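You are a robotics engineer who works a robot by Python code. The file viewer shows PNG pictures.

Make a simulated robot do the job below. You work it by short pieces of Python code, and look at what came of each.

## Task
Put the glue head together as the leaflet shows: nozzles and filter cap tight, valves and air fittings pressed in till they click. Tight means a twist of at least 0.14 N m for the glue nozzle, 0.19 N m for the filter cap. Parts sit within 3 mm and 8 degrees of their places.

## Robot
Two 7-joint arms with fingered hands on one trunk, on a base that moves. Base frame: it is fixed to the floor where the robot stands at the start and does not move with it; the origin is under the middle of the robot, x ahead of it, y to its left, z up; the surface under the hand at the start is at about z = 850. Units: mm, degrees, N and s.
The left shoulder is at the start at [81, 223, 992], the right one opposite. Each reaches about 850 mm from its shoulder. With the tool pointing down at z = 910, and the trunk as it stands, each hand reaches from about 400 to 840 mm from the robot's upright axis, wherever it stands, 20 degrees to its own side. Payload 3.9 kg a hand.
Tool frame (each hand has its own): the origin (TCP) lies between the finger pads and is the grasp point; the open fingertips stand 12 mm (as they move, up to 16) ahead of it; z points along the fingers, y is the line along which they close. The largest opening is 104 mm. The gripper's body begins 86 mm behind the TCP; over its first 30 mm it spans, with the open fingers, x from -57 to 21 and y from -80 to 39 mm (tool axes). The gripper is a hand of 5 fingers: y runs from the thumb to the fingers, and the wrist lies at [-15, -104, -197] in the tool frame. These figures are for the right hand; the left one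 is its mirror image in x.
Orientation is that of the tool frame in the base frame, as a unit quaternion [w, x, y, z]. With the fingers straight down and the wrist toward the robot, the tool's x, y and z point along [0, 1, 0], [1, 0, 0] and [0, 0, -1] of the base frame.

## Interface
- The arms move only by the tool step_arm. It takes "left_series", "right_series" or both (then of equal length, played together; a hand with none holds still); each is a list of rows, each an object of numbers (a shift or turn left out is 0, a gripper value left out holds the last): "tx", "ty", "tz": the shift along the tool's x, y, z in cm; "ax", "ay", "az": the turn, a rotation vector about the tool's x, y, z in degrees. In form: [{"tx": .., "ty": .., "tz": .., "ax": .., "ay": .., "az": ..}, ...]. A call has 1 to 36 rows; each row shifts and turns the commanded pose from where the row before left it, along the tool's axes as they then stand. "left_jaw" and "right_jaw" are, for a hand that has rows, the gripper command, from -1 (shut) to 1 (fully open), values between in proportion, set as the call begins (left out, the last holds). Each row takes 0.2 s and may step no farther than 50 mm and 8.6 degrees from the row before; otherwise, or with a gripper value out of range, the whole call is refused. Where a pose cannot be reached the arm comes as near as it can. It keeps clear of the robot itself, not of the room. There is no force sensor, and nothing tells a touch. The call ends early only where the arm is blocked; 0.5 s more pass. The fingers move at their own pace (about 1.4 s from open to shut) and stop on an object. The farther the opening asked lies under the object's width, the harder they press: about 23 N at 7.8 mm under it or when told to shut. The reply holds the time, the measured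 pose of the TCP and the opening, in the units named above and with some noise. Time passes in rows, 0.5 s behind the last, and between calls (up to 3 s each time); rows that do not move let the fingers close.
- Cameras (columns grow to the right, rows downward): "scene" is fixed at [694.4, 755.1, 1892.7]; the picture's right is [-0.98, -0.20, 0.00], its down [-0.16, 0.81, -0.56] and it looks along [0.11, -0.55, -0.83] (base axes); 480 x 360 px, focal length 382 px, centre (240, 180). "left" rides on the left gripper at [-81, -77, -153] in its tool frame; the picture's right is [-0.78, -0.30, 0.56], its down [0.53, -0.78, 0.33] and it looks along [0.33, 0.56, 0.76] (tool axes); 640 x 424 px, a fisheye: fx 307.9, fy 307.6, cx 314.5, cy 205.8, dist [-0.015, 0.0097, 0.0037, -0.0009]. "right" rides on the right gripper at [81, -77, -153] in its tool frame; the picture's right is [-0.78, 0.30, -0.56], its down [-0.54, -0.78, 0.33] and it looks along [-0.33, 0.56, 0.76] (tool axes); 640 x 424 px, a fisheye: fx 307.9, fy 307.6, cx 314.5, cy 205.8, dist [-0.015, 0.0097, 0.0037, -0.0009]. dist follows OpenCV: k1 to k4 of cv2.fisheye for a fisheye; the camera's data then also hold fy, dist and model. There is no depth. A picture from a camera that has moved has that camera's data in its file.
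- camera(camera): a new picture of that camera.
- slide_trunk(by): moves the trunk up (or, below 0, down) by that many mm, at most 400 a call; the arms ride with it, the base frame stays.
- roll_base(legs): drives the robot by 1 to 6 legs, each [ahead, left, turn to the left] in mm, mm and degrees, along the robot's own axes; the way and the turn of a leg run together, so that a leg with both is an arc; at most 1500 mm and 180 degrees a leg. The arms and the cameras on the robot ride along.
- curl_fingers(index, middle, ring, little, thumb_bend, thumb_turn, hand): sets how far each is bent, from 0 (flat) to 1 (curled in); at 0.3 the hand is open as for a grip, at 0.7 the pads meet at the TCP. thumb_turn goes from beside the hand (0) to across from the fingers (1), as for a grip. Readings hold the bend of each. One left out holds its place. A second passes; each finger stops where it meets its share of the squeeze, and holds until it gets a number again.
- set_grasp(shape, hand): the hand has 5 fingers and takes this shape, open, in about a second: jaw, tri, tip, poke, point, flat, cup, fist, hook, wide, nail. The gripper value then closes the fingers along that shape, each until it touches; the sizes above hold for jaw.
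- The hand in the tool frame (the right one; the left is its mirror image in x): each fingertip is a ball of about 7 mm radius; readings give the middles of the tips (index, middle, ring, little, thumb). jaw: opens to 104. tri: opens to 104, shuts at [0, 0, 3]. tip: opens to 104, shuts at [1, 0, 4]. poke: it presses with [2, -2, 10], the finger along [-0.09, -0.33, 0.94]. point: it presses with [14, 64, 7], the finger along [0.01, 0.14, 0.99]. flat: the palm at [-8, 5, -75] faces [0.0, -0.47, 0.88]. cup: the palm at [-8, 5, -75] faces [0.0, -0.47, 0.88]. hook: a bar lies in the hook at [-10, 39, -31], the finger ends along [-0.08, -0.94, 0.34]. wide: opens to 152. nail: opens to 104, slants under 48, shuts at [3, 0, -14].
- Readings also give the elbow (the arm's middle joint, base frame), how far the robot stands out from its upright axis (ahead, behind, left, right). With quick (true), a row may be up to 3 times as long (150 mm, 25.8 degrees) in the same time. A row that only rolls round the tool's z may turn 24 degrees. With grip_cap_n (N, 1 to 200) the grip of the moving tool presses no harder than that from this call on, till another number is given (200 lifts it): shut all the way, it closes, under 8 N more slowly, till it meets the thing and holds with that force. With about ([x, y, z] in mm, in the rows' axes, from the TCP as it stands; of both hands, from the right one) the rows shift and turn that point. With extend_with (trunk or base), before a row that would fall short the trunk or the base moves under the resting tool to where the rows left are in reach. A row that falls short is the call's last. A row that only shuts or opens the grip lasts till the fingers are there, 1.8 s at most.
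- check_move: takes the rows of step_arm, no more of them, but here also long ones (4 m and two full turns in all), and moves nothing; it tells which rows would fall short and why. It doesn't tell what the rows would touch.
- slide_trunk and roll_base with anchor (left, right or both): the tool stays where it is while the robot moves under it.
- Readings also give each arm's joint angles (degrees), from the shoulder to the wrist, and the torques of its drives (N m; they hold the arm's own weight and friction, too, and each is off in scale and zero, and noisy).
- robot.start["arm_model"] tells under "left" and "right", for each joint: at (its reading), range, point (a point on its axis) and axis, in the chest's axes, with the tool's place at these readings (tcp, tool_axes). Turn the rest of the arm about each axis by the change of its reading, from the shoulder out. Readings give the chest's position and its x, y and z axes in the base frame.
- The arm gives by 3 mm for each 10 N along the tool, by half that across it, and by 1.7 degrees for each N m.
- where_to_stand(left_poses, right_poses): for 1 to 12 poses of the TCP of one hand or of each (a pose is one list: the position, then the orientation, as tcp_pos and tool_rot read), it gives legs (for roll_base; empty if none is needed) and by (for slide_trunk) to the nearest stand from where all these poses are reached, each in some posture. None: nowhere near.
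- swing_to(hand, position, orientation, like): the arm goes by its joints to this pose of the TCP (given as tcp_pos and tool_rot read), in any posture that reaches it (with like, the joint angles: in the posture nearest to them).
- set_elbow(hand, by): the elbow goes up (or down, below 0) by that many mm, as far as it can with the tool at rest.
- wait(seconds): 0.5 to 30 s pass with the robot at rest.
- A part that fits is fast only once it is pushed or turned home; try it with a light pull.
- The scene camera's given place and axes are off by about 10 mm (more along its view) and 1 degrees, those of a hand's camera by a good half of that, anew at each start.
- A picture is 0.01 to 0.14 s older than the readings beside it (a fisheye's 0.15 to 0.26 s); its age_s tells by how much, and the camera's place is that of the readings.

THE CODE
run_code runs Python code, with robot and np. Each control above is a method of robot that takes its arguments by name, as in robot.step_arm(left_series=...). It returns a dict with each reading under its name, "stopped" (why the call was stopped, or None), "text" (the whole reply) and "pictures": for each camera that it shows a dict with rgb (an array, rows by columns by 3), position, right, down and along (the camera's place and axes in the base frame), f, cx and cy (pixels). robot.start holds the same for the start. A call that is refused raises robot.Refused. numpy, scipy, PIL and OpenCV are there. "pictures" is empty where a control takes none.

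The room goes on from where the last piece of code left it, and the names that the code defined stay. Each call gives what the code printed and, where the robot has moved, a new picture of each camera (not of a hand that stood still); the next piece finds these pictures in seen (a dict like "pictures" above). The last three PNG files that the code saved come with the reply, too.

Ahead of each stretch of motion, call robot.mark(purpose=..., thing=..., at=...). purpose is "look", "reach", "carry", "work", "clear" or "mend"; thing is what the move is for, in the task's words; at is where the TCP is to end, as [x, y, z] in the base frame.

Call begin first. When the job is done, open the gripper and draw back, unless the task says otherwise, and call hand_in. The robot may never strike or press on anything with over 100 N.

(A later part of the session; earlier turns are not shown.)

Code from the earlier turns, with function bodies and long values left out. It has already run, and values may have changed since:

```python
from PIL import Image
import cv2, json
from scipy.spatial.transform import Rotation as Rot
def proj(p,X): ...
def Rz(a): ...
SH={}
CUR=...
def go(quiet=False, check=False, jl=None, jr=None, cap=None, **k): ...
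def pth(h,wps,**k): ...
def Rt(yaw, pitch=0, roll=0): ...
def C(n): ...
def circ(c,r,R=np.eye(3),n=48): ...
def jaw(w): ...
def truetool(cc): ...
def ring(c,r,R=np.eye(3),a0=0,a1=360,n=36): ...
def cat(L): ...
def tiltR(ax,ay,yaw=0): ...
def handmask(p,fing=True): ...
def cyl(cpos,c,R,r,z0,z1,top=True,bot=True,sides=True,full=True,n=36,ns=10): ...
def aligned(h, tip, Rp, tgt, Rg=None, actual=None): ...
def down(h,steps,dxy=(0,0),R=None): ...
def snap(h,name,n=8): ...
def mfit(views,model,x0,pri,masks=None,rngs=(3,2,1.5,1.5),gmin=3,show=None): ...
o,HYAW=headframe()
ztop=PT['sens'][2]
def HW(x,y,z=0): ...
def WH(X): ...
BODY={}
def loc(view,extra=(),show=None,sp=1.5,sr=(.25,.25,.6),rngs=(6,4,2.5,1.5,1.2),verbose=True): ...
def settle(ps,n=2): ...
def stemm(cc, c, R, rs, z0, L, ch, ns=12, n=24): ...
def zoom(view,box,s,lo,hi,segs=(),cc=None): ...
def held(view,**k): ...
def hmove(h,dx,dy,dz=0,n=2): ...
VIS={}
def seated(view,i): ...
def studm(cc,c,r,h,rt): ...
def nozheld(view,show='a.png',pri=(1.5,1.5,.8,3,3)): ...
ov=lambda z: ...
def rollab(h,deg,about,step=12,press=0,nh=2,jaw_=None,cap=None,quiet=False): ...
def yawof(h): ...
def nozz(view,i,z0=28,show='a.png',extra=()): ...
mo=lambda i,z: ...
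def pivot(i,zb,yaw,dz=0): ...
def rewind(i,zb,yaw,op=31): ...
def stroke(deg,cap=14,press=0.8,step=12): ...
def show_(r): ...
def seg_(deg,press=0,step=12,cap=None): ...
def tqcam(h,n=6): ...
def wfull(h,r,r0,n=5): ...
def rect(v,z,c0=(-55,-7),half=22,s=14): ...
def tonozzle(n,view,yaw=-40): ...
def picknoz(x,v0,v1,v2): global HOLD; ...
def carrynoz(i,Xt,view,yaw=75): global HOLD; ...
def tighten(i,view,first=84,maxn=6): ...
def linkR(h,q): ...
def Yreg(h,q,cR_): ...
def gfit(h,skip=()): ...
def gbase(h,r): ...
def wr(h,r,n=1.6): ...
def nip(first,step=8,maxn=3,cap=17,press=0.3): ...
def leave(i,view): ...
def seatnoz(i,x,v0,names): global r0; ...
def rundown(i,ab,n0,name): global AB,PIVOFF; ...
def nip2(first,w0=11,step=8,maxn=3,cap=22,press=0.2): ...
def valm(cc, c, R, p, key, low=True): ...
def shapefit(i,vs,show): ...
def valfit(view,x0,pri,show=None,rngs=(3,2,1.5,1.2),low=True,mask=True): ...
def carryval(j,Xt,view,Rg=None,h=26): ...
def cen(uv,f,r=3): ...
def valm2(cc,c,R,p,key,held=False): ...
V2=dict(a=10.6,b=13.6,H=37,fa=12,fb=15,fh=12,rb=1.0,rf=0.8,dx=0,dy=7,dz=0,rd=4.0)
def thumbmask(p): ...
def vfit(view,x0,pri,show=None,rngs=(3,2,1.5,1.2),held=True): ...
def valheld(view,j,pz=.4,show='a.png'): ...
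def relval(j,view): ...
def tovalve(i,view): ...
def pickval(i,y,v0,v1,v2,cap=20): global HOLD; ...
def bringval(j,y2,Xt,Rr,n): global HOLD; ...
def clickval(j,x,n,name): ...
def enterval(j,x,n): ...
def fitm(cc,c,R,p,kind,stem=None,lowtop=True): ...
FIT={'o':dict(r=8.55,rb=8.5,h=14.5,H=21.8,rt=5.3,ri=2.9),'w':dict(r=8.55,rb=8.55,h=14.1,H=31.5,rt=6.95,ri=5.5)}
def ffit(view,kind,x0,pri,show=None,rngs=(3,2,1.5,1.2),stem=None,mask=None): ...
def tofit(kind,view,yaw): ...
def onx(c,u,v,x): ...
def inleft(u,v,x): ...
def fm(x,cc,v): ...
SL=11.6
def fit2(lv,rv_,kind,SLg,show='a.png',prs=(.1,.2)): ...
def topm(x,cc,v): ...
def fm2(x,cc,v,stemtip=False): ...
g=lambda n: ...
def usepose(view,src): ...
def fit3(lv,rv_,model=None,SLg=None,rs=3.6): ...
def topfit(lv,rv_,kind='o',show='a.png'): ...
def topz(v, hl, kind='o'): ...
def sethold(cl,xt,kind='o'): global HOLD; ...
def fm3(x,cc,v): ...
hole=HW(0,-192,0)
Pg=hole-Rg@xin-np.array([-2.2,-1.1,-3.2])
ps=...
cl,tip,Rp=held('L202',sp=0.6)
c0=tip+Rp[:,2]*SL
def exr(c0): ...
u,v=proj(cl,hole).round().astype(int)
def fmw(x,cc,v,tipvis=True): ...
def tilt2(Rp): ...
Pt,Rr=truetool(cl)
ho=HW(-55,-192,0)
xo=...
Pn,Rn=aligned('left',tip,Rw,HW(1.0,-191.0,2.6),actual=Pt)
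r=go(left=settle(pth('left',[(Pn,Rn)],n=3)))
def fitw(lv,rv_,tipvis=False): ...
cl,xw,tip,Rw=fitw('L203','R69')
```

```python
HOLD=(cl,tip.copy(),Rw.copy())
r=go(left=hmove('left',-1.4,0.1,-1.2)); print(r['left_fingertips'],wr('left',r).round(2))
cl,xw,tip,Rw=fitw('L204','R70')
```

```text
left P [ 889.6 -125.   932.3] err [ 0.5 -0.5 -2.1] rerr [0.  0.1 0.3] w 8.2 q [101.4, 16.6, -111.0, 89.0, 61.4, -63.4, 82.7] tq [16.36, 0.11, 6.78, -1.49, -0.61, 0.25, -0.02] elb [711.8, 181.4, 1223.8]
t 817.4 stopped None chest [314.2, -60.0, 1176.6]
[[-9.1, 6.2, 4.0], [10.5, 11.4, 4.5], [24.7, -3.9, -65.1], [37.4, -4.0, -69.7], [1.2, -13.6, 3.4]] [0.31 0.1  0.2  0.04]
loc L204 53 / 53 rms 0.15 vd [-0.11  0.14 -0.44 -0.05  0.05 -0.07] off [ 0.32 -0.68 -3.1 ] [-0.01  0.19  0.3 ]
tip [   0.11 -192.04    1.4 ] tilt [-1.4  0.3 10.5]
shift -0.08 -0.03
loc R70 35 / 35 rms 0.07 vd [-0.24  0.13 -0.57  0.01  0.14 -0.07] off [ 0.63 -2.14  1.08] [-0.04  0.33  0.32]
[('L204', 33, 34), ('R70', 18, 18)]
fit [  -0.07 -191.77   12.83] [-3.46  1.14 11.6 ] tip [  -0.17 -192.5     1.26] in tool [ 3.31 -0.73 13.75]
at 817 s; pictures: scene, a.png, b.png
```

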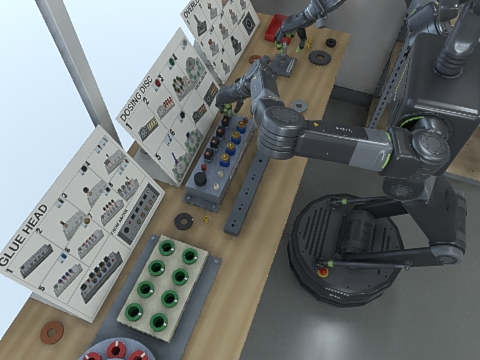

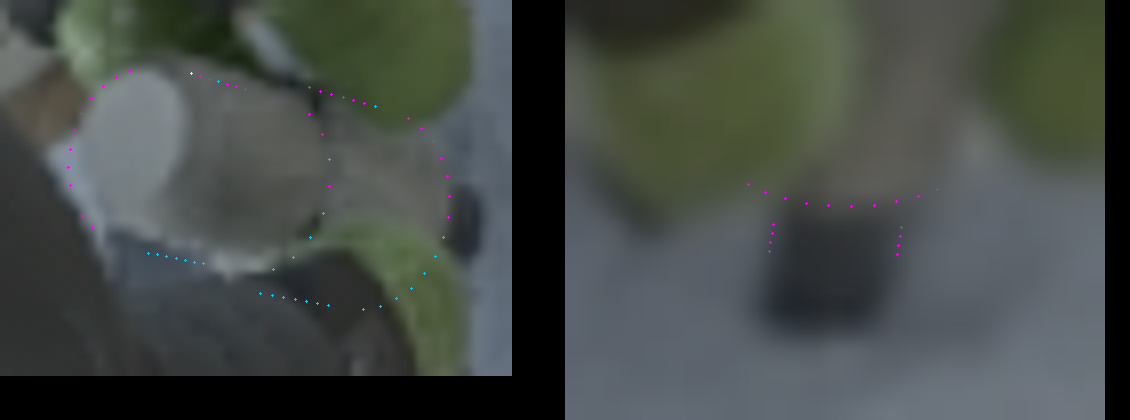

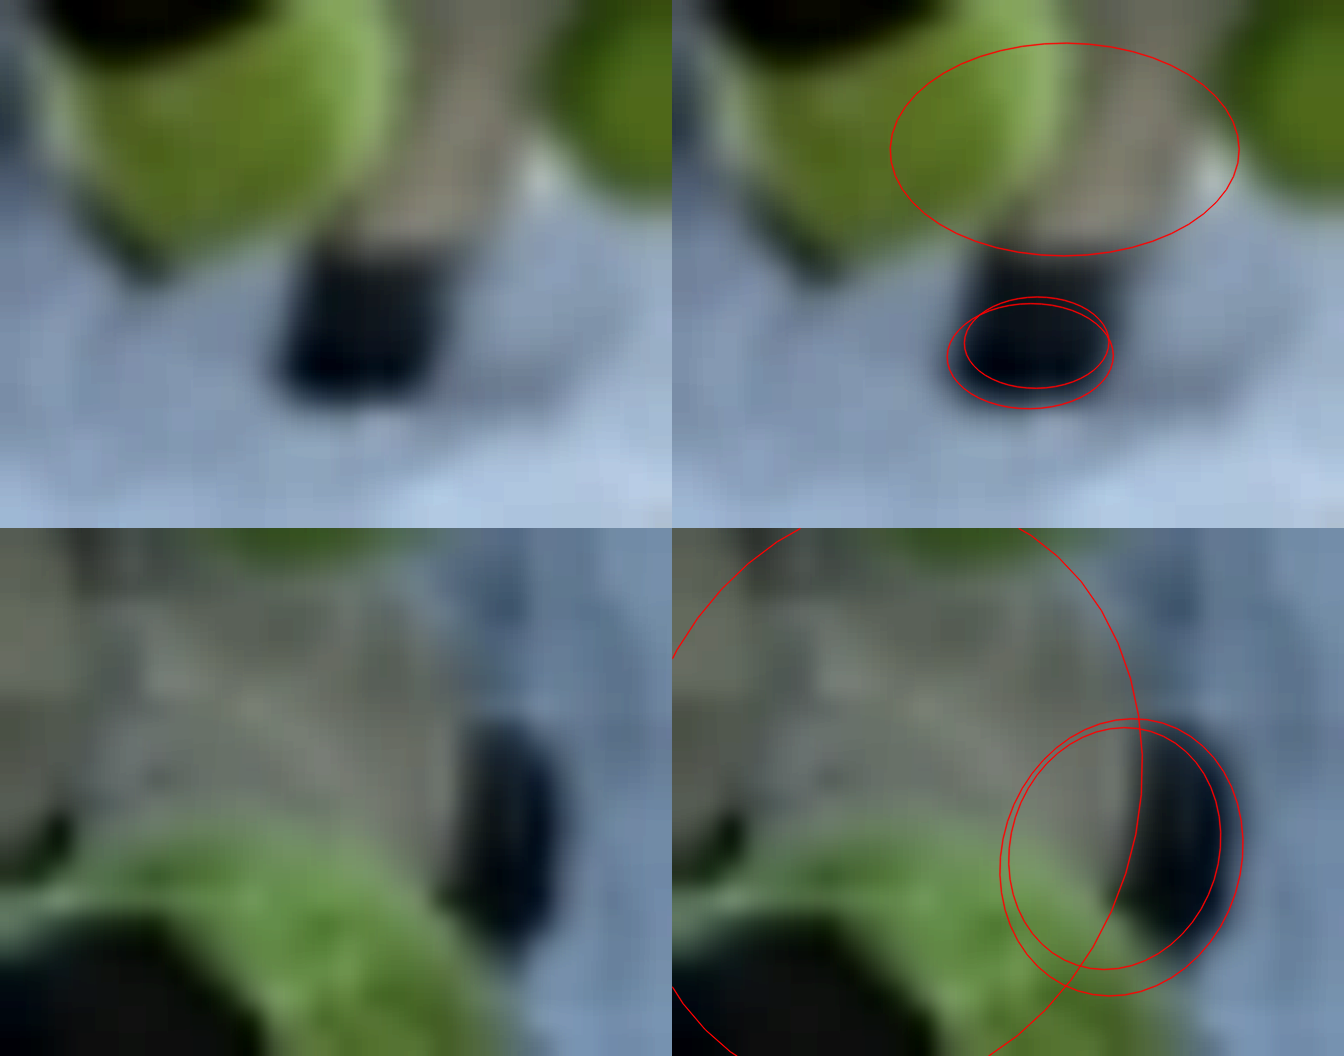

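```python
robot.mark(purpose='carry',thing='white air fitting',at=(CUR['left'][0]-[0,0,13]).round().tolist())
d=Rz(HYAW)@[0,0.15,0]
r=go(left=settle(down('left',[1.2,1.5,1.8,2.0],dxy=d[:2]))); print(r['left_fingertips'],wr('left',r).round(2))
cl,xw,tip,Rw=fitw('L205','R71')
```

```text
left P [ 887.9 -126.4  924.3] err [-1.3 -2.1 -3.6] rerr [0.  0.1 0.3] w 8.6 q [100.3, 16.2, -111.9, 88.7, 60.2, -62.5, 83.7] tq [16.76, 0.66, 6.45, -0.42, -0.36, 0.1, 0.06] elb [710.9, 185.0, 1220.8]
t 819.1 stopped None chest [313.4, -59.4, 1182.9]
[[-7.9, 6.1, 3.9], [10.5, 11.4, 4.5], [24.7, -3.9, -65.1], [37.4, -4.0, -69.7], [1.2, -13.6, 3.4]] [-0.4   2.6   1.17 -0.07]
loc L205 49 / 49 rms 0.15 vd [ 0.31  0.34 -0.05  0.24 -0.21 -0.13] off [-0.52 -1.12 -2.9 ] [ 0.34 -0.    0.26]
tip [  -0.58 -192.32   -4.88] tilt [-1.   0.2 10.4]
shift 0.04 -0.33
loc R71 33 / 33 rms 0.08 vd [-0.44  0.07 -0.62  0.02  0.12 -0.1 ] off [ 0.45 -2.21  1.04] [-0.03  0.31  0.29]
[('L205', 38, 38), ('R71', 18, 18)]
fit [   0.15 -191.71    6.99] [ 0.17 -2.41 11.6 ] tip [   0.62 -191.59   -4.6 ] in tool [ 3.72  0.2  13.32]
at 819 s; pictures: scene, left, a.png, b.png
```

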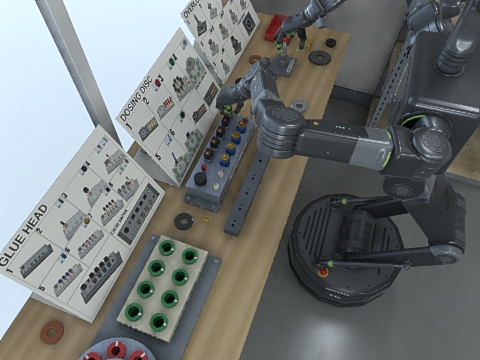

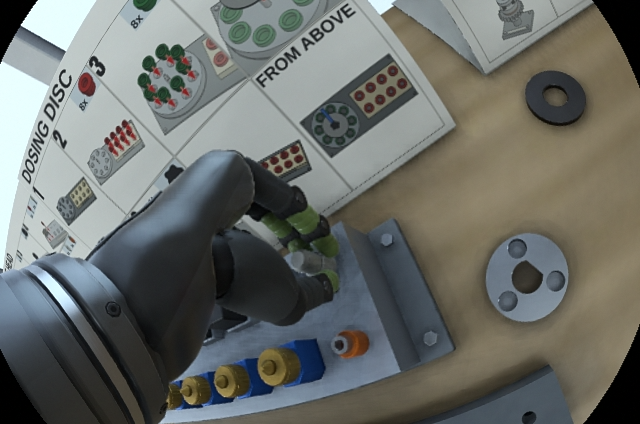

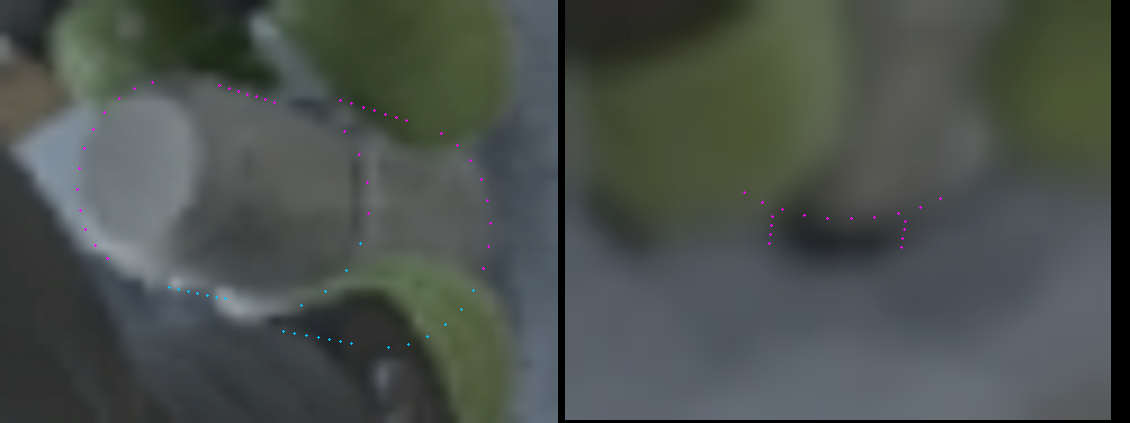

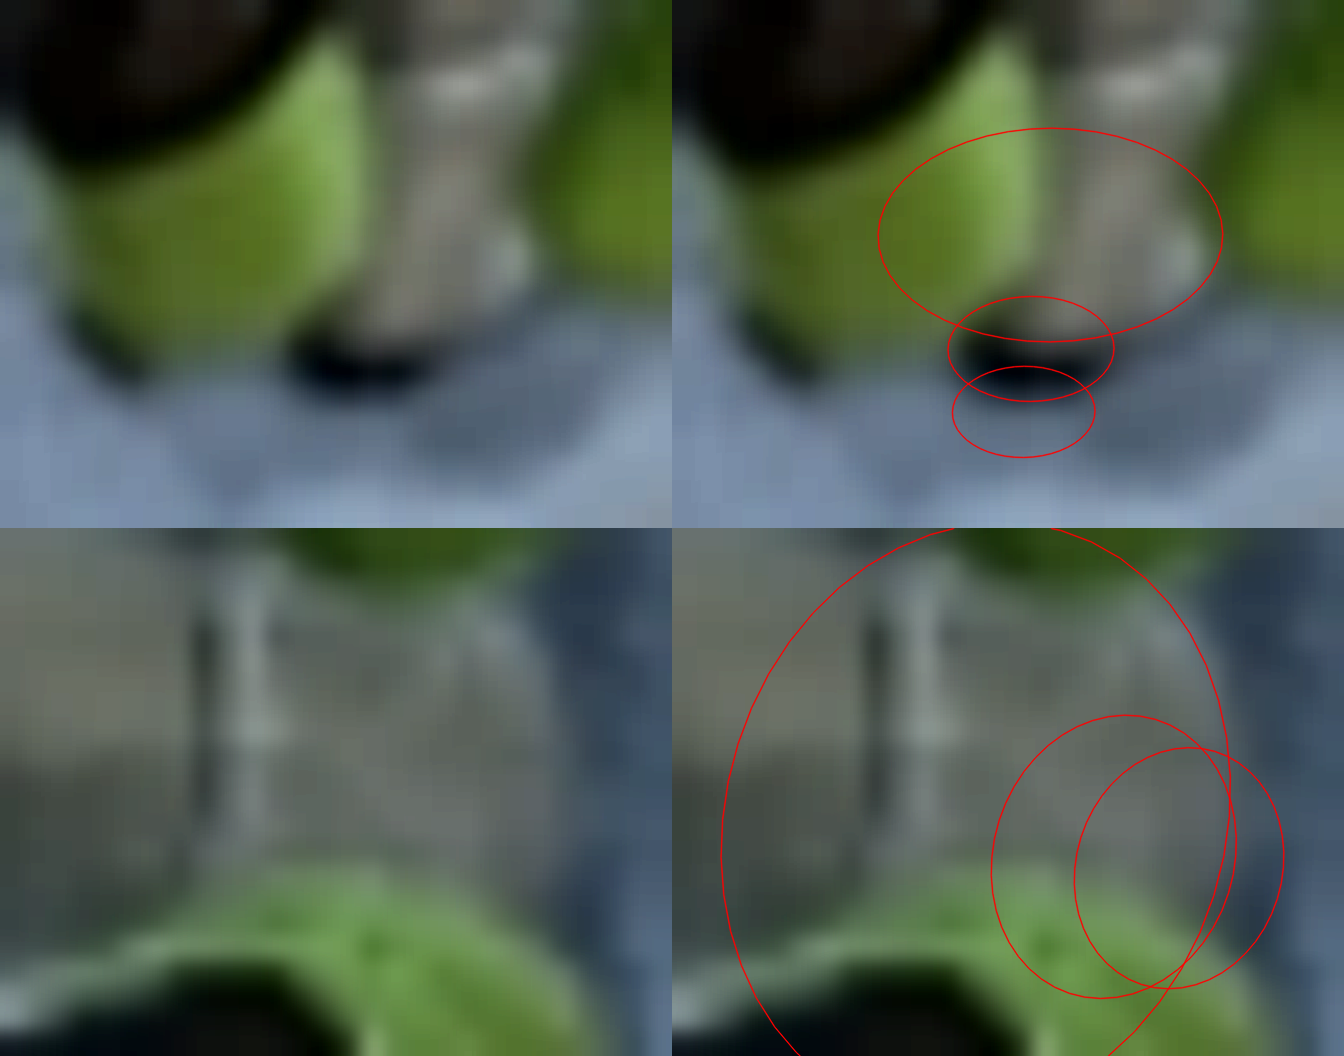

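```python
HOLD=(cl,hole+[0,0,tip[2]-ztop],np.eye(3))
robot.mark(purpose='work',thing='white air fitting',at=(CUR['left'][0]-[0,0,10]).round().tolist())
d=Rz(HYAW)@[0.5,0.1,0]
r=go(left=settle(down('left',[2,2,2,1.5],dxy=d[:2]))); print(r['left_fingertips'],wr('left',r).round(2))
def gapw(lv,rv_):
    c,tip,Rp=held(lv,sp=0.5); c0=np.r_[hole[:2],tip[2]+SL]
    snap('right',rv_,12); usepose(rv_,'R68'); loc(rv_,sp=1,sr=(.2,.2,.3),extra=exr(c0))
    def m(x,cc,v):
        R=tiltR(x[3],x[4]); vv=R.T@(cc['position']-x[:3]); az=np.degrees(np.arctan2(vv[1],vv[0]))
        if v[0]=='L': return fitm(cc,x[:3],R,FIT['w'],'w')
        return cat([ring(x[:3],8.5,R,az-20,az+40,8)])
    x=mfit([lv,rv_],m,list(c0)+[0,0],[.2,.2,1.5,1.2,1.2],masks={lv:thumbmask(SH[lv])},rngs=(2,1.5,1.2,1.0),show='a.png')
    Pt,Rr=truetool(c); print('fit',WH(x[:3]).round(2),x[3:].round(2),'in tool',(Rr.T@(x[:3]-Pt)).round(2))
    global HOLD; HOLD=(c,x[:3]-[0,0,SL],np.eye(3))
    u,v=proj(C(rv_),hole).round().astype(int); Image.fromarray(zoom(rv_,(u-22,0,u+22,v+12),18,10,130)).save('b.png'); return c,x
cl,xw=gapw('L206','R72')
```

```text
left P [ 888.1 -126.1  918.1] err [-1.6 -1.8 -2.3] rerr [0.  0.1 0.3] w 8.7 q [99.5, 16.1, -112.1, 88.4, 59.4, -62.2, 84.0] tq [14.88, -0.11, 5.44, -0.99, -0.21, 0.13, -0.01] elb [712.1, 180.6, 1218.2]
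t 820.7 stopped None chest [312.9, -59.2, 1182.9]
[[-8.8, 5.6, 2.6], [8.5, 11.5, 4.4], [24.7, -3.9, -65.1], [37.4, -4.0, -69.7], [0.5, -12.5, 2.1]] [ 0.27  0.66 -2.9  -0.01]
loc L206 45 / 46 rms 0.16 vd [ 0.34  0.23 -0.06  0.2  -0.13 -0.09] off [-1.1  -1.07 -1.75] [0.22 0.07 0.26]
tip [  -0.1  -192.    -10.95] tilt [-0.1  0.1 10.5]
shift -0.1 -0.11
loc R72 27 / 27 rms 0.06 vd [-0.57 -0.02 -0.37  0.    0.11 -0.09] off [ 0.36 -2.32  1.32] [-0.04  0.3   0.31]
[('L206', 32, 32), ('R72', 8, 8)]
fit [  -0.   -191.89   -0.55] [-0.66  1.78] in tool [ 3.5   0.15 14.5 ]
at 821 s; pictures: scene, left, a.png, b.png
```

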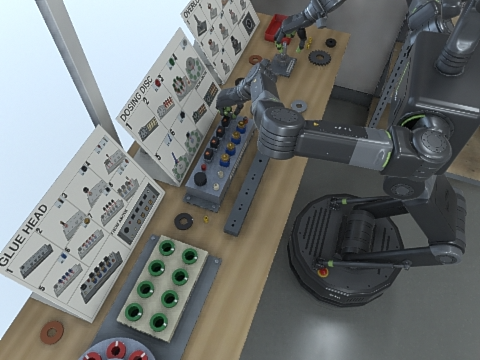

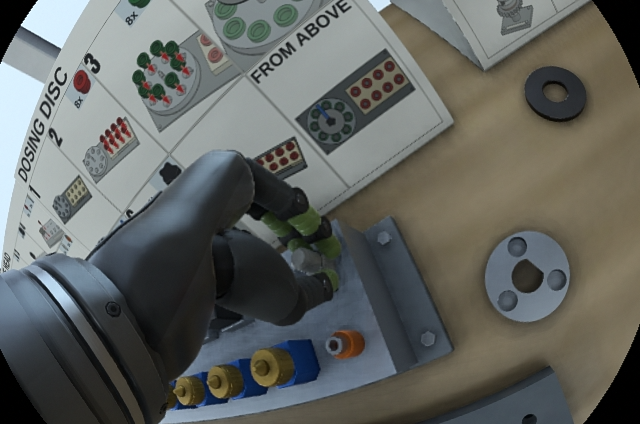

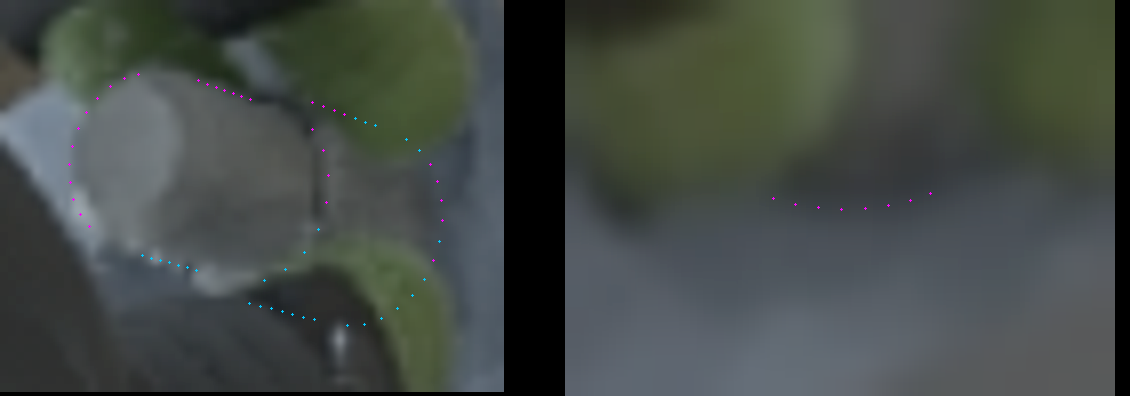

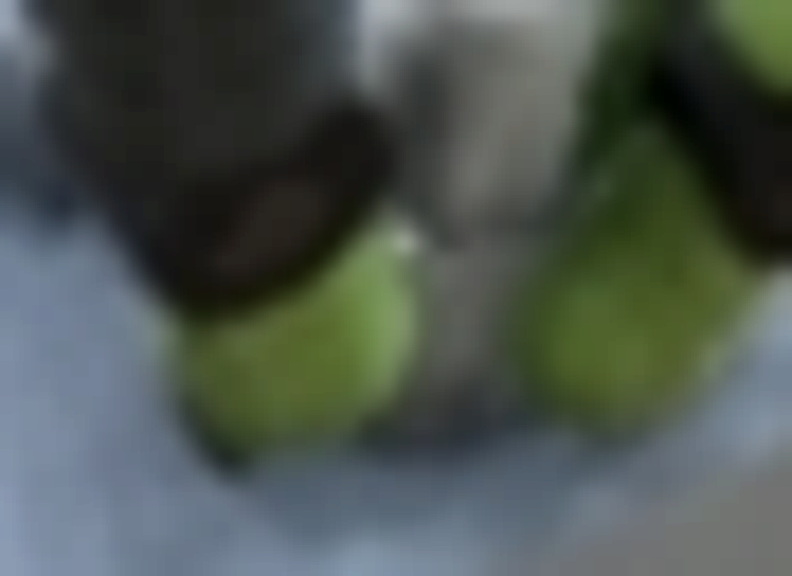

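```python
r=go(left=settle(down('left',[2,2,2]))); print(r['left_fingertips'],wr('left',r).round(2))
cl,xw=gapw('L207','R73')
```

```text
left P [ 888.1 -126.2  916.9] err [-1.6 -1.9  2.5] rerr [-0.2 -0.2  0.4] w 8.4 q [99.2, 16.1, -112.0, 88.3, 58.9, -62.0, 84.2] tq [10.93, -0.25, 3.18, -0.22, 0.45, 0.1, -0.04] elb [711.4, 181.2, 1213.5]
t 821.8 stopped None chest [312.1, -59.6, 1181.8]
[[-8.2, 6.1, 3.9], [8.9, 10.8, 2.9], [24.7, -3.9, -65.1], [37.4, -4.0, -69.7], [0.5, -12.5, 2.1]] [ 0.73  0.76 -9.99 -0.02]
loc L207 45 / 47 rms 0.13 vd [ 0.6   0.6  -0.36  0.36 -0.14 -0.11] off [-0.67 -0.76  3.17] [ 0.23 -0.2   0.26]
tip [   0.49 -191.48  -13.23] tilt [ 0.  -0.3 10.5]
shift 0.16 -0.26
loc R73 26 / 26 rms 0.06 vd [-0.59  0.04 -0.34  0.03  0.11 -0.09] off [ 0.34 -2.2   1.33] [-0.02  0.3   0.31]
[('L207', 33, 33), ('R73', 8, 8)]
fit [   0.03 -191.87   -0.52] [-0.69  1.78] in tool [ 3.15 -0.26 13.39]
at 822 s; pictures: scene, a.png, b.png
```

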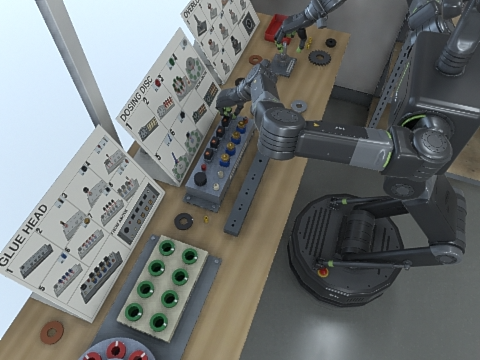

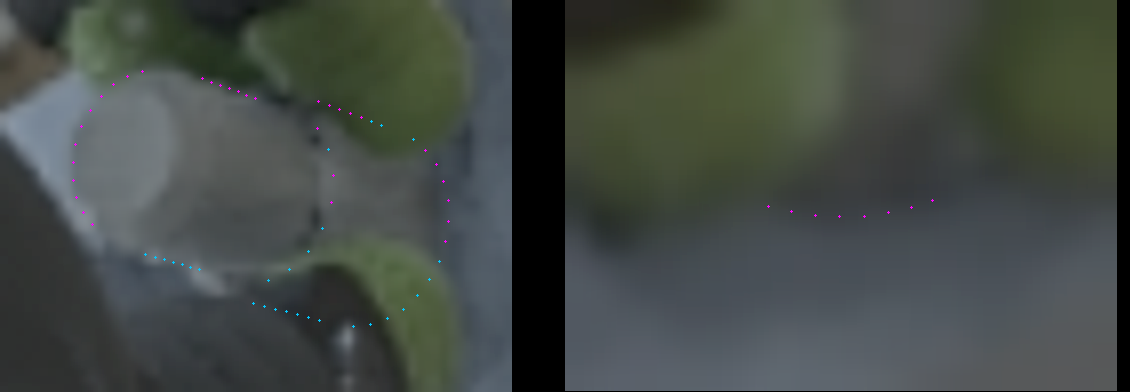

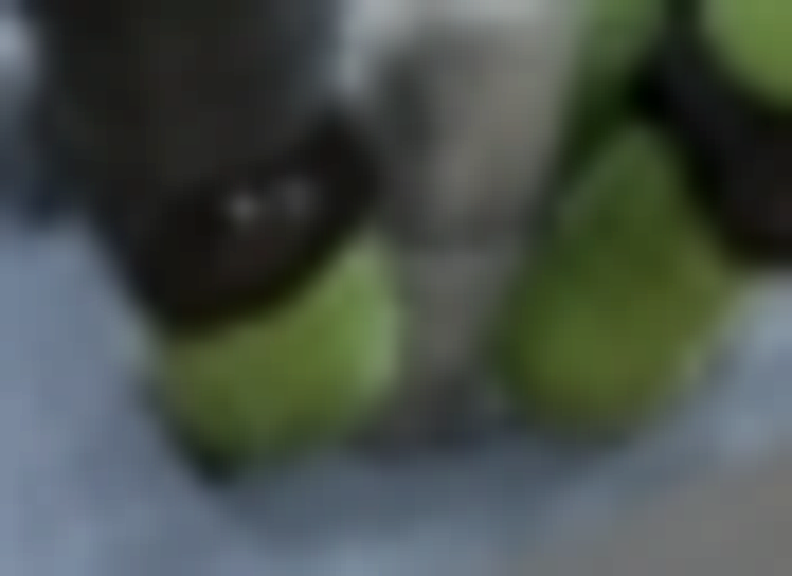

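```python
r=go(left=settle(down('left',[2,2,1.7]))); print(r['left_fingertips'],wr('left',r).round(2))
cl,xw=gapw('L208','R74')
```

```text
left P [ 888.  -125.5  916.8] err [-1.7 -1.2  8.1] rerr [-0.3 -0.4  0.3] w 9.6 q [98.9, 16.1, -112.0, 88.1, 58.5, -61.9, 84.3] tq [6.85, -1.5, 0.84, -0.01, 0.95, 0.01, -0.06] elb [707.6, 181.1, 1213.0]
t 822.9 stopped None chest [310.2, -58.9, 1182.1]
[[-9.1, 5.2, 2.7], [8.9, 10.8, 2.9], [24.7, -3.9, -65.1], [37.4, -4.0, -69.7], [0.5, -12.5, 2.1]] [  1.74  -0.37 -17.85  -0.07]
loc L208 44 / 44 rms 0.16 vd [ 0.61  0.42 -0.41  0.21 -0.15 -0.07] off [-0.55 -0.48  7.9 ] [-0.03 -0.46  0.28]
tip [   0.22 -191.67  -13.12] tilt [-0.2 -0.3 10.5]
shift 0.87 -0.42
loc R74 26 / 26 rms 0.05 vd [-0.62  0.13 -0.29  0.05  0.11 -0.08] off [ 0.32 -2.04  1.33] [0.   0.31 0.32]
[('L208', 32, 32), ('R74', 8, 8)]
fit [  -0.01 -191.84   -0.47] [-0.72  0.93] in tool [ 2.96 -0.44 12.34]
at 823 s; pictures: scene, a.png, b.png
```

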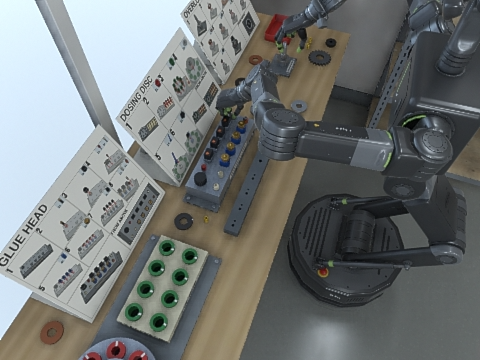

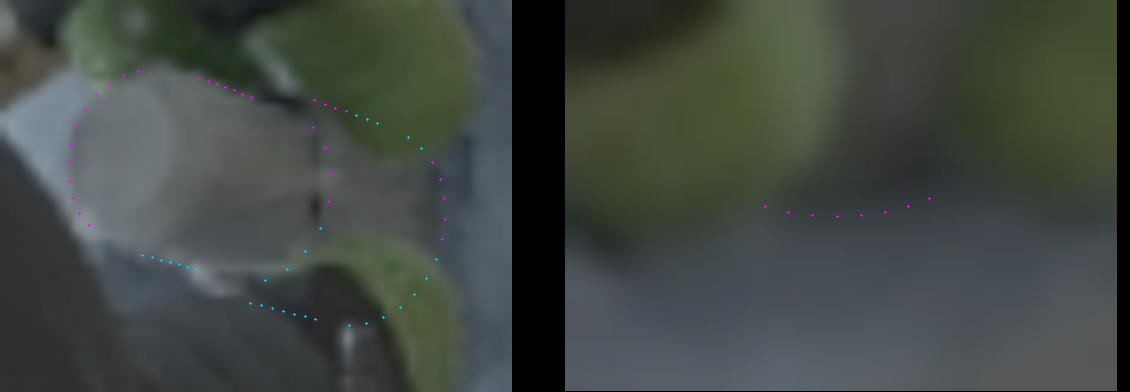

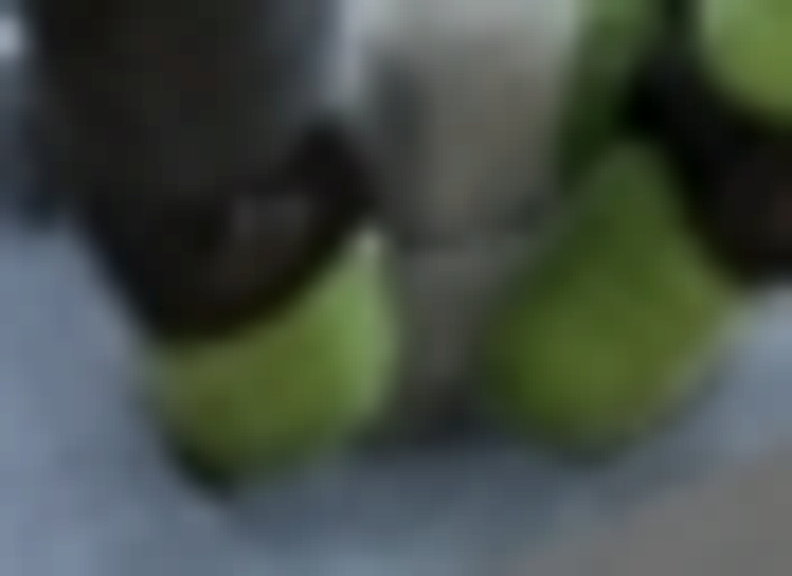

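```python
robot.mark(purpose='work',thing='white air fitting',at=(CUR['left'][0]+[0,0,12]).round().tolist())
r=go(left=settle(down('left',[-5,-5,-3.2,-2]))); print(r['left_fingertips'],wr('left',r).round(2))
cl,xw=gapw('L209','R75')
```

```text
left P [ 888.7 -126.4  918.4] err [-1.  -2.1 -5.5] rerr [-0.   0.2  0.4] w 9.1 q [99.2, 16.4, -111.5, 88.6, 59.2, -62.5, 83.7] tq [19.45, 1.4, 8.21, -2.34, -1.29, -0.16, 0.03] elb [710.4, 182.6, 1213.5]
t 824.3 stopped None chest [315.0, -59.3, 1182.2]
[[-8.1, 6.3, 2.5], [9.6, 10.5, 3.8], [24.7, -3.9, -65.1], [37.4, -4.0, -69.7], [0.5, -12.5, 2.1]] [-1.8  -0.2   6.04 -0.04]
loc L209 48 / 48 rms 0.16 vd [ 0.25  0.29  0.03  0.3  -0.04 -0.04] off [-0.77 -0.79 -5.1 ] [0.28 0.17 0.21]
tip [  -0.45 -192.1    -9.84] tilt [ 0.3  0.7 10.4]
shift -0.3 0.04
loc R75 27 / 27 rms 0.07 vd [-0.54 -0.05 -0.38 -0.01  0.11 -0.08] off [ 0.39 -2.37  1.32] [-0.05  0.31  0.31]
[('L209', 33, 33), ('R75', 8, 8)]
fit [   0.09 -191.88    0.32] [-0.19  0.45] in tool [ 3.18 -0.01 13.77]
at 824 s; pictures: scene, a.png, b.png
```

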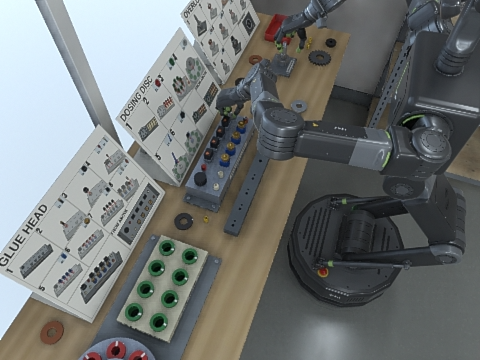

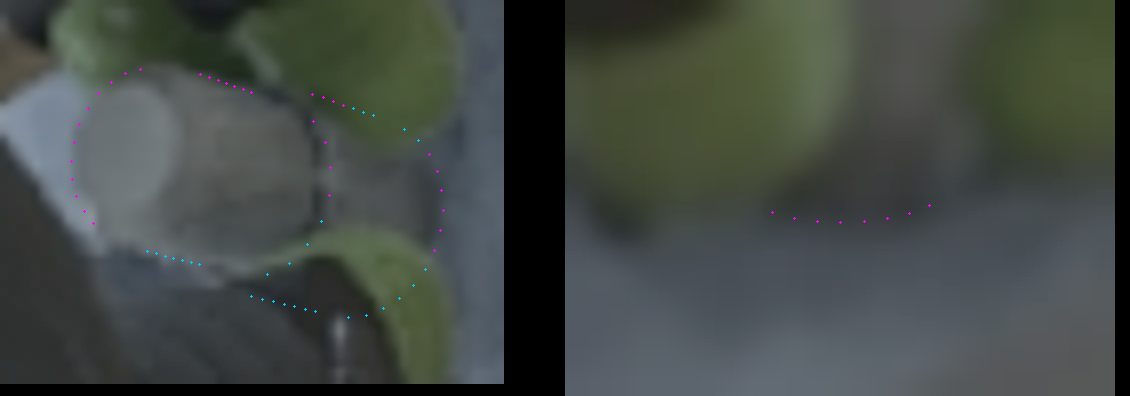

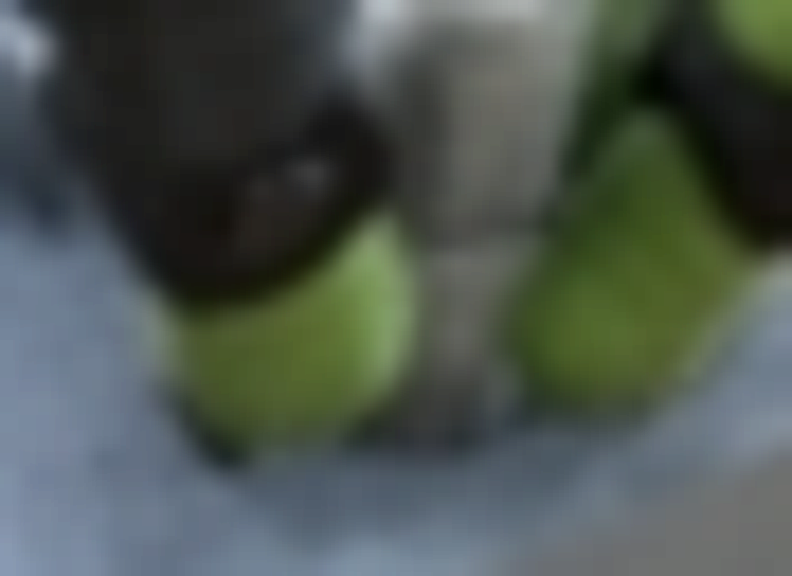

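```python
robot.mark(purpose='work',thing='white air fitting',at=(CUR['left'][0]-[0,0,7]).round().tolist())
r=go(left=settle(down('left',[3,3,2.5,2]))); print(wr('left',r).round(2))
cl,xw=gapw('L210','R76')
robot.mark(purpose='clear',thing='white air fitting',at=(CUR['left'][0]+[0,0,8]).round().tolist())
r=go(left=down('left',[-3,-2]),quiet=True)
r=go(left=settle(down('left',[-1.2,-1,-0.5]),3),jl=jaw(22)); print(r['left_fingertips'],wr('left',r).round(2))
cl,xw=gapw('L211','R77')
```

```text
left P [ 888.6 -125.2  916.6] err [-1.1 -0.9  3.2] rerr [-0.1 -0.1  0.4] w 9.1 q [98.7, 16.3, -111.4, 88.2, 58.4, -62.4, 84.0] tq [11.57, -0.32, 3.07, -0.66, 0.2, -0.17, -0.01] elb [711.1, 181.8, 1212.2]
t 825.6 stopped None chest [312.0, -58.4, 1183.3]
[ 0.06  0.14 -9.37 -0.1 ]
loc L210 43 / 44 rms 0.15 vd [ 0.27  0.19  0.03  0.16 -0.2  -0.07] off [-0.51 -0.94  3.55] [-0.03 -0.35  0.27]
tip [   0.62 -192.07  -13.14] tilt [-0.3 -0.6 10.5]
shift 0.33 -0.27
loc R76 26 / 26 rms 0.06 vd [-0.6   0.07 -0.32  0.03  0.11 -0.1 ] off [ 0.31 -2.16  1.32] [-0.01  0.3   0.3 ]
[('L210', 29, 29), ('R76', 8, 8)]
fit [   0.03 -191.84   -0.42] [-0.04  0.45] in tool [ 3.39 -0.49 12.65]
left P [ 888.3 -126.2  918.2] err [-1.4 -1.9 -2.9] rerr [0.1 0.2 0.4] w 20.5 q [98.8, 16.4, -111.2, 88.4, 59.0, -62.8, 83.6] tq [16.55, 0.04, 6.3, -1.43, -0.63, 0.12, 0.02] elb [710.9, 183.6, 1213.7]
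t 827.7 stopped None chest [313.3, -59.5, 1182.0]
[[-8.4, 17.9, 4.4], [9.0, 17.8, 3.0], [25.6, -7.2, -57.0], [36.2, -7.3, -62.9], [0.0, -18.7, 3.8]] [ 0.04 -0.18 -0.29 -0.02]
loc L211 48 / 51 rms 0.16 vd [ 0.31  0.43 -0.12  0.33 -0.   -0.07] off [-1.12 -0.71 -3.32] [0.39 0.23 0.29]
tip [  -0.89 -191.6   -11.16] tilt [ 0.4  0.6 10.5]
shift -0.15 0.11
loc R77 28 / 28 rms 0.09 vd [-0.57 -0.04 -0.39 -0.    0.11 -0.07] off [ 0.39 -2.34  1.32] [-0.05  0.3   0.32]
[('L211', 53, 53), ('R77', 8, 8)]
fit [   0.01 -191.97    0.33] [-0.33  0.43] in tool [ 3.08  0.28 12.74]
at 828 s; pictures: scene, left, a.png, b.png
```

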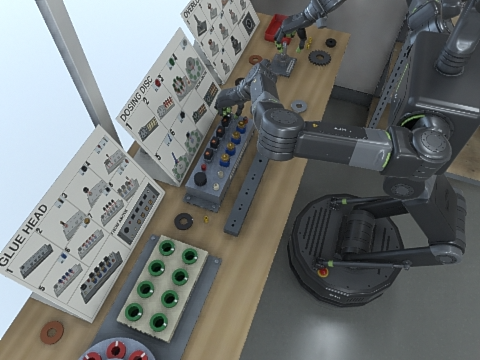

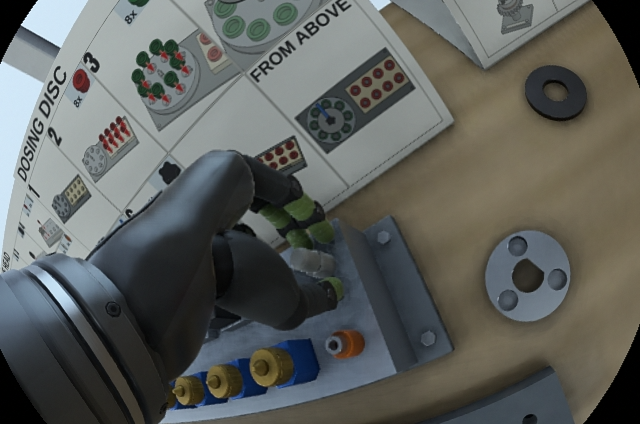

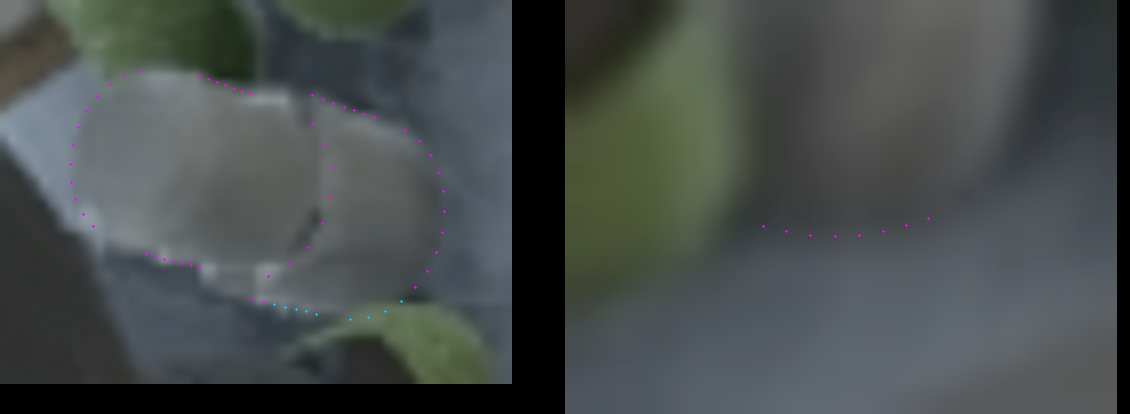

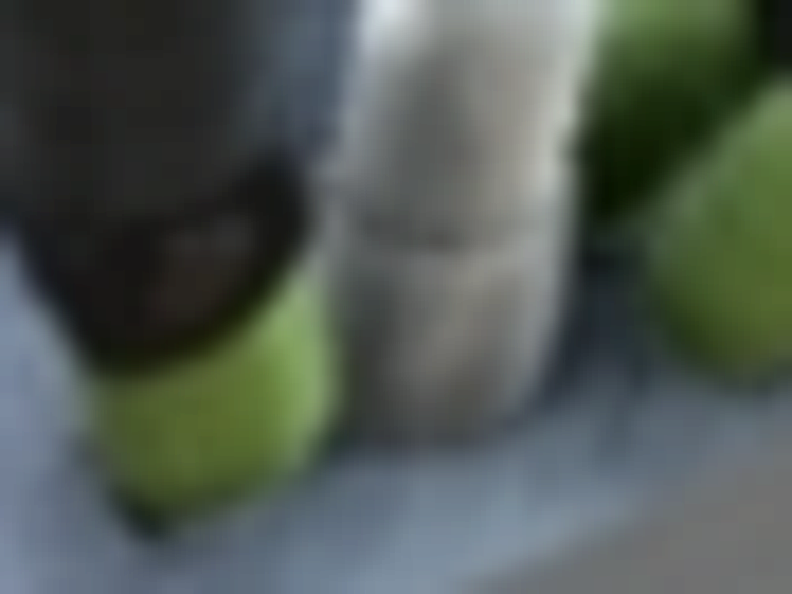

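```python
print(V2)
import io,contextlib
for j,names in enumerate((('L136','L137','L138','L139'),('L148','L149','L150'),('L157','L158','L159'),('L166','L167','L168'))):
    for k,n in enumerate(names):
        rel=(k==len(names)-1)
        with contextlib.redirect_stdout(io.StringIO()) as so:
            Pt,Rr=truetool(C(n))
            best=None
            x=vfit(n,list(HW(0,-7-48*j,ZV0 if 'ZV0' in globals() else 0))+[HYAW,0,0],[.15,.15,3,1,.5,.5],held=not rel,show='v%d_%d.png'%(j,k) if (j==2) else None,rngs=(4,3,2,1.5,1.2))
        print(j,n,so.getvalue().strip(),(WH(x[:3])+[0,48*j,0]).round(2),x[3:].round(1),'F',wr('left',SH[n]['r'])[2].round(1),'tcp',round(Pt[2]-ztop,1))
```

```text
{'a': 10.89, 'b': 13.77, 'H': 37.1, 'fa': 12.06, 'fb': 15.1, 'fh': 12.39, 'rb': 1.85, 'rf': 0.8, 'dx': 0, 'dy': 7.03, 'dz': 0, 'rd': 4.0}
0 L136 [('L136', 59, 59)] [ 0.04 -7.2  -0.1 ] [-10.4  -0.3   0.5] F -11.8 tcp 31.6
0 L137 [('L137', 60, 60)] [ 0.03 -7.14 -0.02] [-10.3  -0.2   0.7] F 2.6 tcp 32.5
0 L138 [('L138', 64, 64)] [-0.01 -7.06  0.66] [-10.6  -0.8   0.6] F 7.1 tcp 33.3
0 L139 [('L139', 62, 62)] [ 0.   -7.06  1.08] [-10.4  -0.9   0.5] F -0.5 tcp 33.5
1 L148 [('L148', 64, 64)] [ 0.1  -7.17 -0.04] [-10.6  -0.    0.6] F -11.9 tcp 32.4
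1 L149 [('L149', 63, 63)] [ 0.09 -7.18  0.07] [-10.5   0.1   0.6] F 8.5 tcp 34.0
1 L150 [('L150', 64, 64)] [ 0.19 -7.19 -0.08] [-10.2   0.4   0.6] F -0.5 tcp 34.1
2 L157 [('L157', 63, 63)] [ 0.04 -7.15 -0.25] [-10.4  -0.2   0.6] F -12.7 tcp 31.9
2 L158 [('L158', 63, 63)] [ 0.07 -7.1  -0.19] [-10.2   0.    0.6] F 8.8 tcp 33.5
2 L159 [('L159', 68, 68)] [ 0.12 -7.09 -0.35] [-10.3  -0.1   0.4] F -0.7 tcp 34.3
3 L166 [('L166', 62, 63)] [ 0.04 -7.08  0.08] [-10.6  -0.2   0.6] F -11.6 tcp 31.6
3 L167 [('L167', 60, 60)] [ 0.   -7.04 -0.04] [-10.6  -0.3   0.5] F 7.9 tcp 32.8
3 L168 [('L168', 66, 66)] [ 0.09 -7.05  0.31] [-10.2  -0.7   0.4] F -0.9 tcp 32.8
at 828 s; pictures: v2_0.png, v2_1.png, v2_2.png
```

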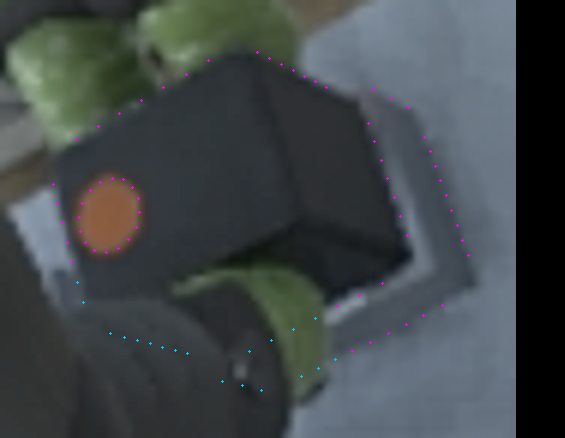

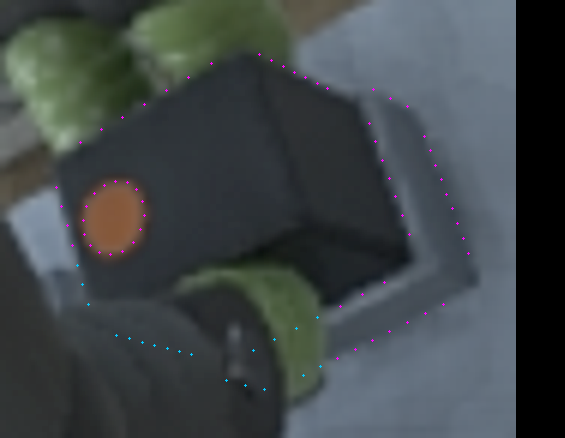

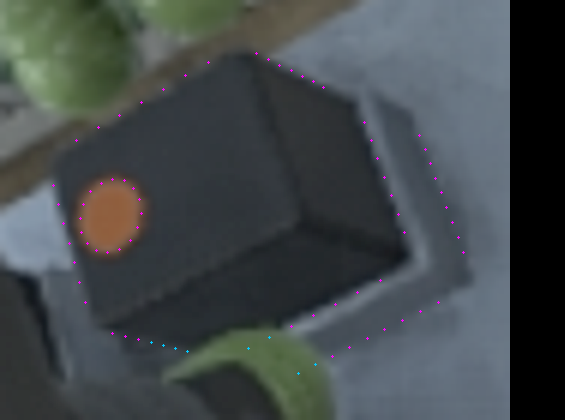

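```python
def vchk(n,j,show=None,pri=[.15,.15,3,.5,.05,.05]):
    cc=C(n); p=SH[n]; c0=HW(0,-7-48*j,0); uv=proj(cc,np.array([c0,c0+[0,0,37]])); m0=(BODY[p['cam']]>0)|handmask(p)|(p['rgb'].max(2)<3)
    iu=np.round(uv).astype(int)
    if (iu<6).any() or (iu[:,0]>633).any() or (iu[:,1]>417).any() or m0[iu[:,1],iu[:,0]].any(): return None
    VIS.clear(); m=cv2.dilate(m0.astype(np.uint8),np.ones((3,3),np.uint8))>0
    with contextlib.redirect_stdout(io.StringIO()) as so:
        x=mfit([n],lambda x,cc,v: valm2(cc,x[:3],tiltR(x[4],x[5],x[3]),V2,v,False),list(c0)+[HYAW,0,0.4],pri,masks={n:m},rngs=(3,2,1.5,1.2),show=show,gmin=2)
    return so.getvalue().strip(),(WH(x[:3])+[0,48*j,0]).round(2)
first={0:136,1:148,2:157,3:166}
for j in range(4):
    for i in range(first[j],212):
        n='L%d'%i
        if n in SH:
            try: o=vchk(n,j)
            except Exception as e: o=None
            if o: print(j,o)
```

```text
0 ("[('L136', 35, 35)]", array([ 0.01, -7.13, -0.07]))
0 ("[('L137', 36, 36)]", array([ 0.04, -7.16,  0.19]))
0 ("[('L138', 37, 37)]", array([-0.09, -7.01,  1.02]))
0 ("[('L139', 39, 39)]", array([-0.14, -6.93,  1.43]))
0 ("[('L140', 52, 53)]", array([-0.07, -6.72,  0.73]))
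0 ("[('L141', 52, 53)]", array([-0.05, -6.54,  1.26]))
0 ("[('L142', 50, 52)]", array([-0.02, -6.7 ,  1.29]))
0 ("[('L151', 51, 52)]", array([ 0.04, -6.62,  0.72]))
0 ("[('L152', 49, 50)]", array([ 0.1 , -6.52,  0.91]))
0 ("[('L153', 48, 50)]", array([ 0.07, -6.67,  1.07]))
1 ("[('L148', 41, 41)]", array([ 0.11, -7.2 ,  0.11]))
1 ("[('L149', 45, 45)]", array([ 0.13, -7.23,  0.19]))
1 ("[('L150', 43, 43)]", array([ 0.24, -7.27, -0.1 ]))
1 ("[('L151', 64, 64)]", array([-0.17, -7.45,  0.76]))
2 ("[('L157', 37, 37)]", array([ 0.04, -7.15, -0.13]))
2 ("[('L158', 44, 44)]", array([ 0.11, -7.15, -0.13]))
2 ("[('L159', 55, 55)]", array([ 0.06, -7.09, -0.27]))
3 ("[('L166', 40, 40)]", array([ 0.04, -7.11,  0.24]))
3 ("[('L167', 39, 40)]", array([-0.04, -7.06,  0.29]))
3 ("[('L168', 46, 46)]", array([-0.07, -6.92,  0.55]))
at 828 s; pictures: none, as the robot has not moved
```

```python
ims=[]
for n,j in (('L136',0),('L139',0),('L148',1),('L150',1)):
    cc=C(n); c0=HW(0,-7-48*j,0); VIS.clear(); A,B=valm2(cc,c0,Rz(HYAW),V2,n,False); uv=proj(cc,A)
    u,v=proj(cc,c0+[0,0,18]).round().astype(int); box=(u-42,v-34,u+40,v+34); im=np.array(zoom(n,box,9,10,120))
    for a in uv: cv2.circle(im,(int((a[0]-box[0]+.5)*9),int((a[1]-box[1]+.5)*9)),2,(255,0,0),-1)
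    ims.append(im)
Image.fromarray(np.vstack([np.hstack(ims[:2]),np.hstack(ims[2:])])).save('a.png')
for n in ('L136','L139'): print(n,WH(SH[n]['cmd'][0]).round(1),Rot.from_matrix(SH[n]['cmd'][1]@Rt(-10.4).T).as_rotvec(degrees=True).round(1),SH[n]['r']['left_fingertips'],SH[n]['r']['left_joint angles'],WH(truetool(C(n))[0]).round(1))
```

```text
L136 [ 3.5 -6.7 26.7] [ 0.1 -1.5 -2.4] [[-9.1, 14.2, 3.5], [10.3, 13.6, 4.0], [25.4, -4.7, -64.8], [36.8, -6.0, -71.3], [-0.1, -16.5, 2.5]] [103.2, 44.8, -114.9, 98.7, 58.3, -50.3, 66.3] [ 1.8 -9.6 31.6]
L139 [ 3.5 -6.7 36.4] [ 0.1 -1.5 -2.4] [[-9.6, 23.4, 4.3], [9.0, 24.2, 3.9], [25.1, -5.9, -62.0], [36.8, -7.2, -68.5], [0.3, -25.1, 2.7]] [105.2, 44.5, -116.5, 98.9, 59.7, -50.0, 66.3] [ 2.8 -8.6 33.5]
at 828 s; pictures: a.png
```

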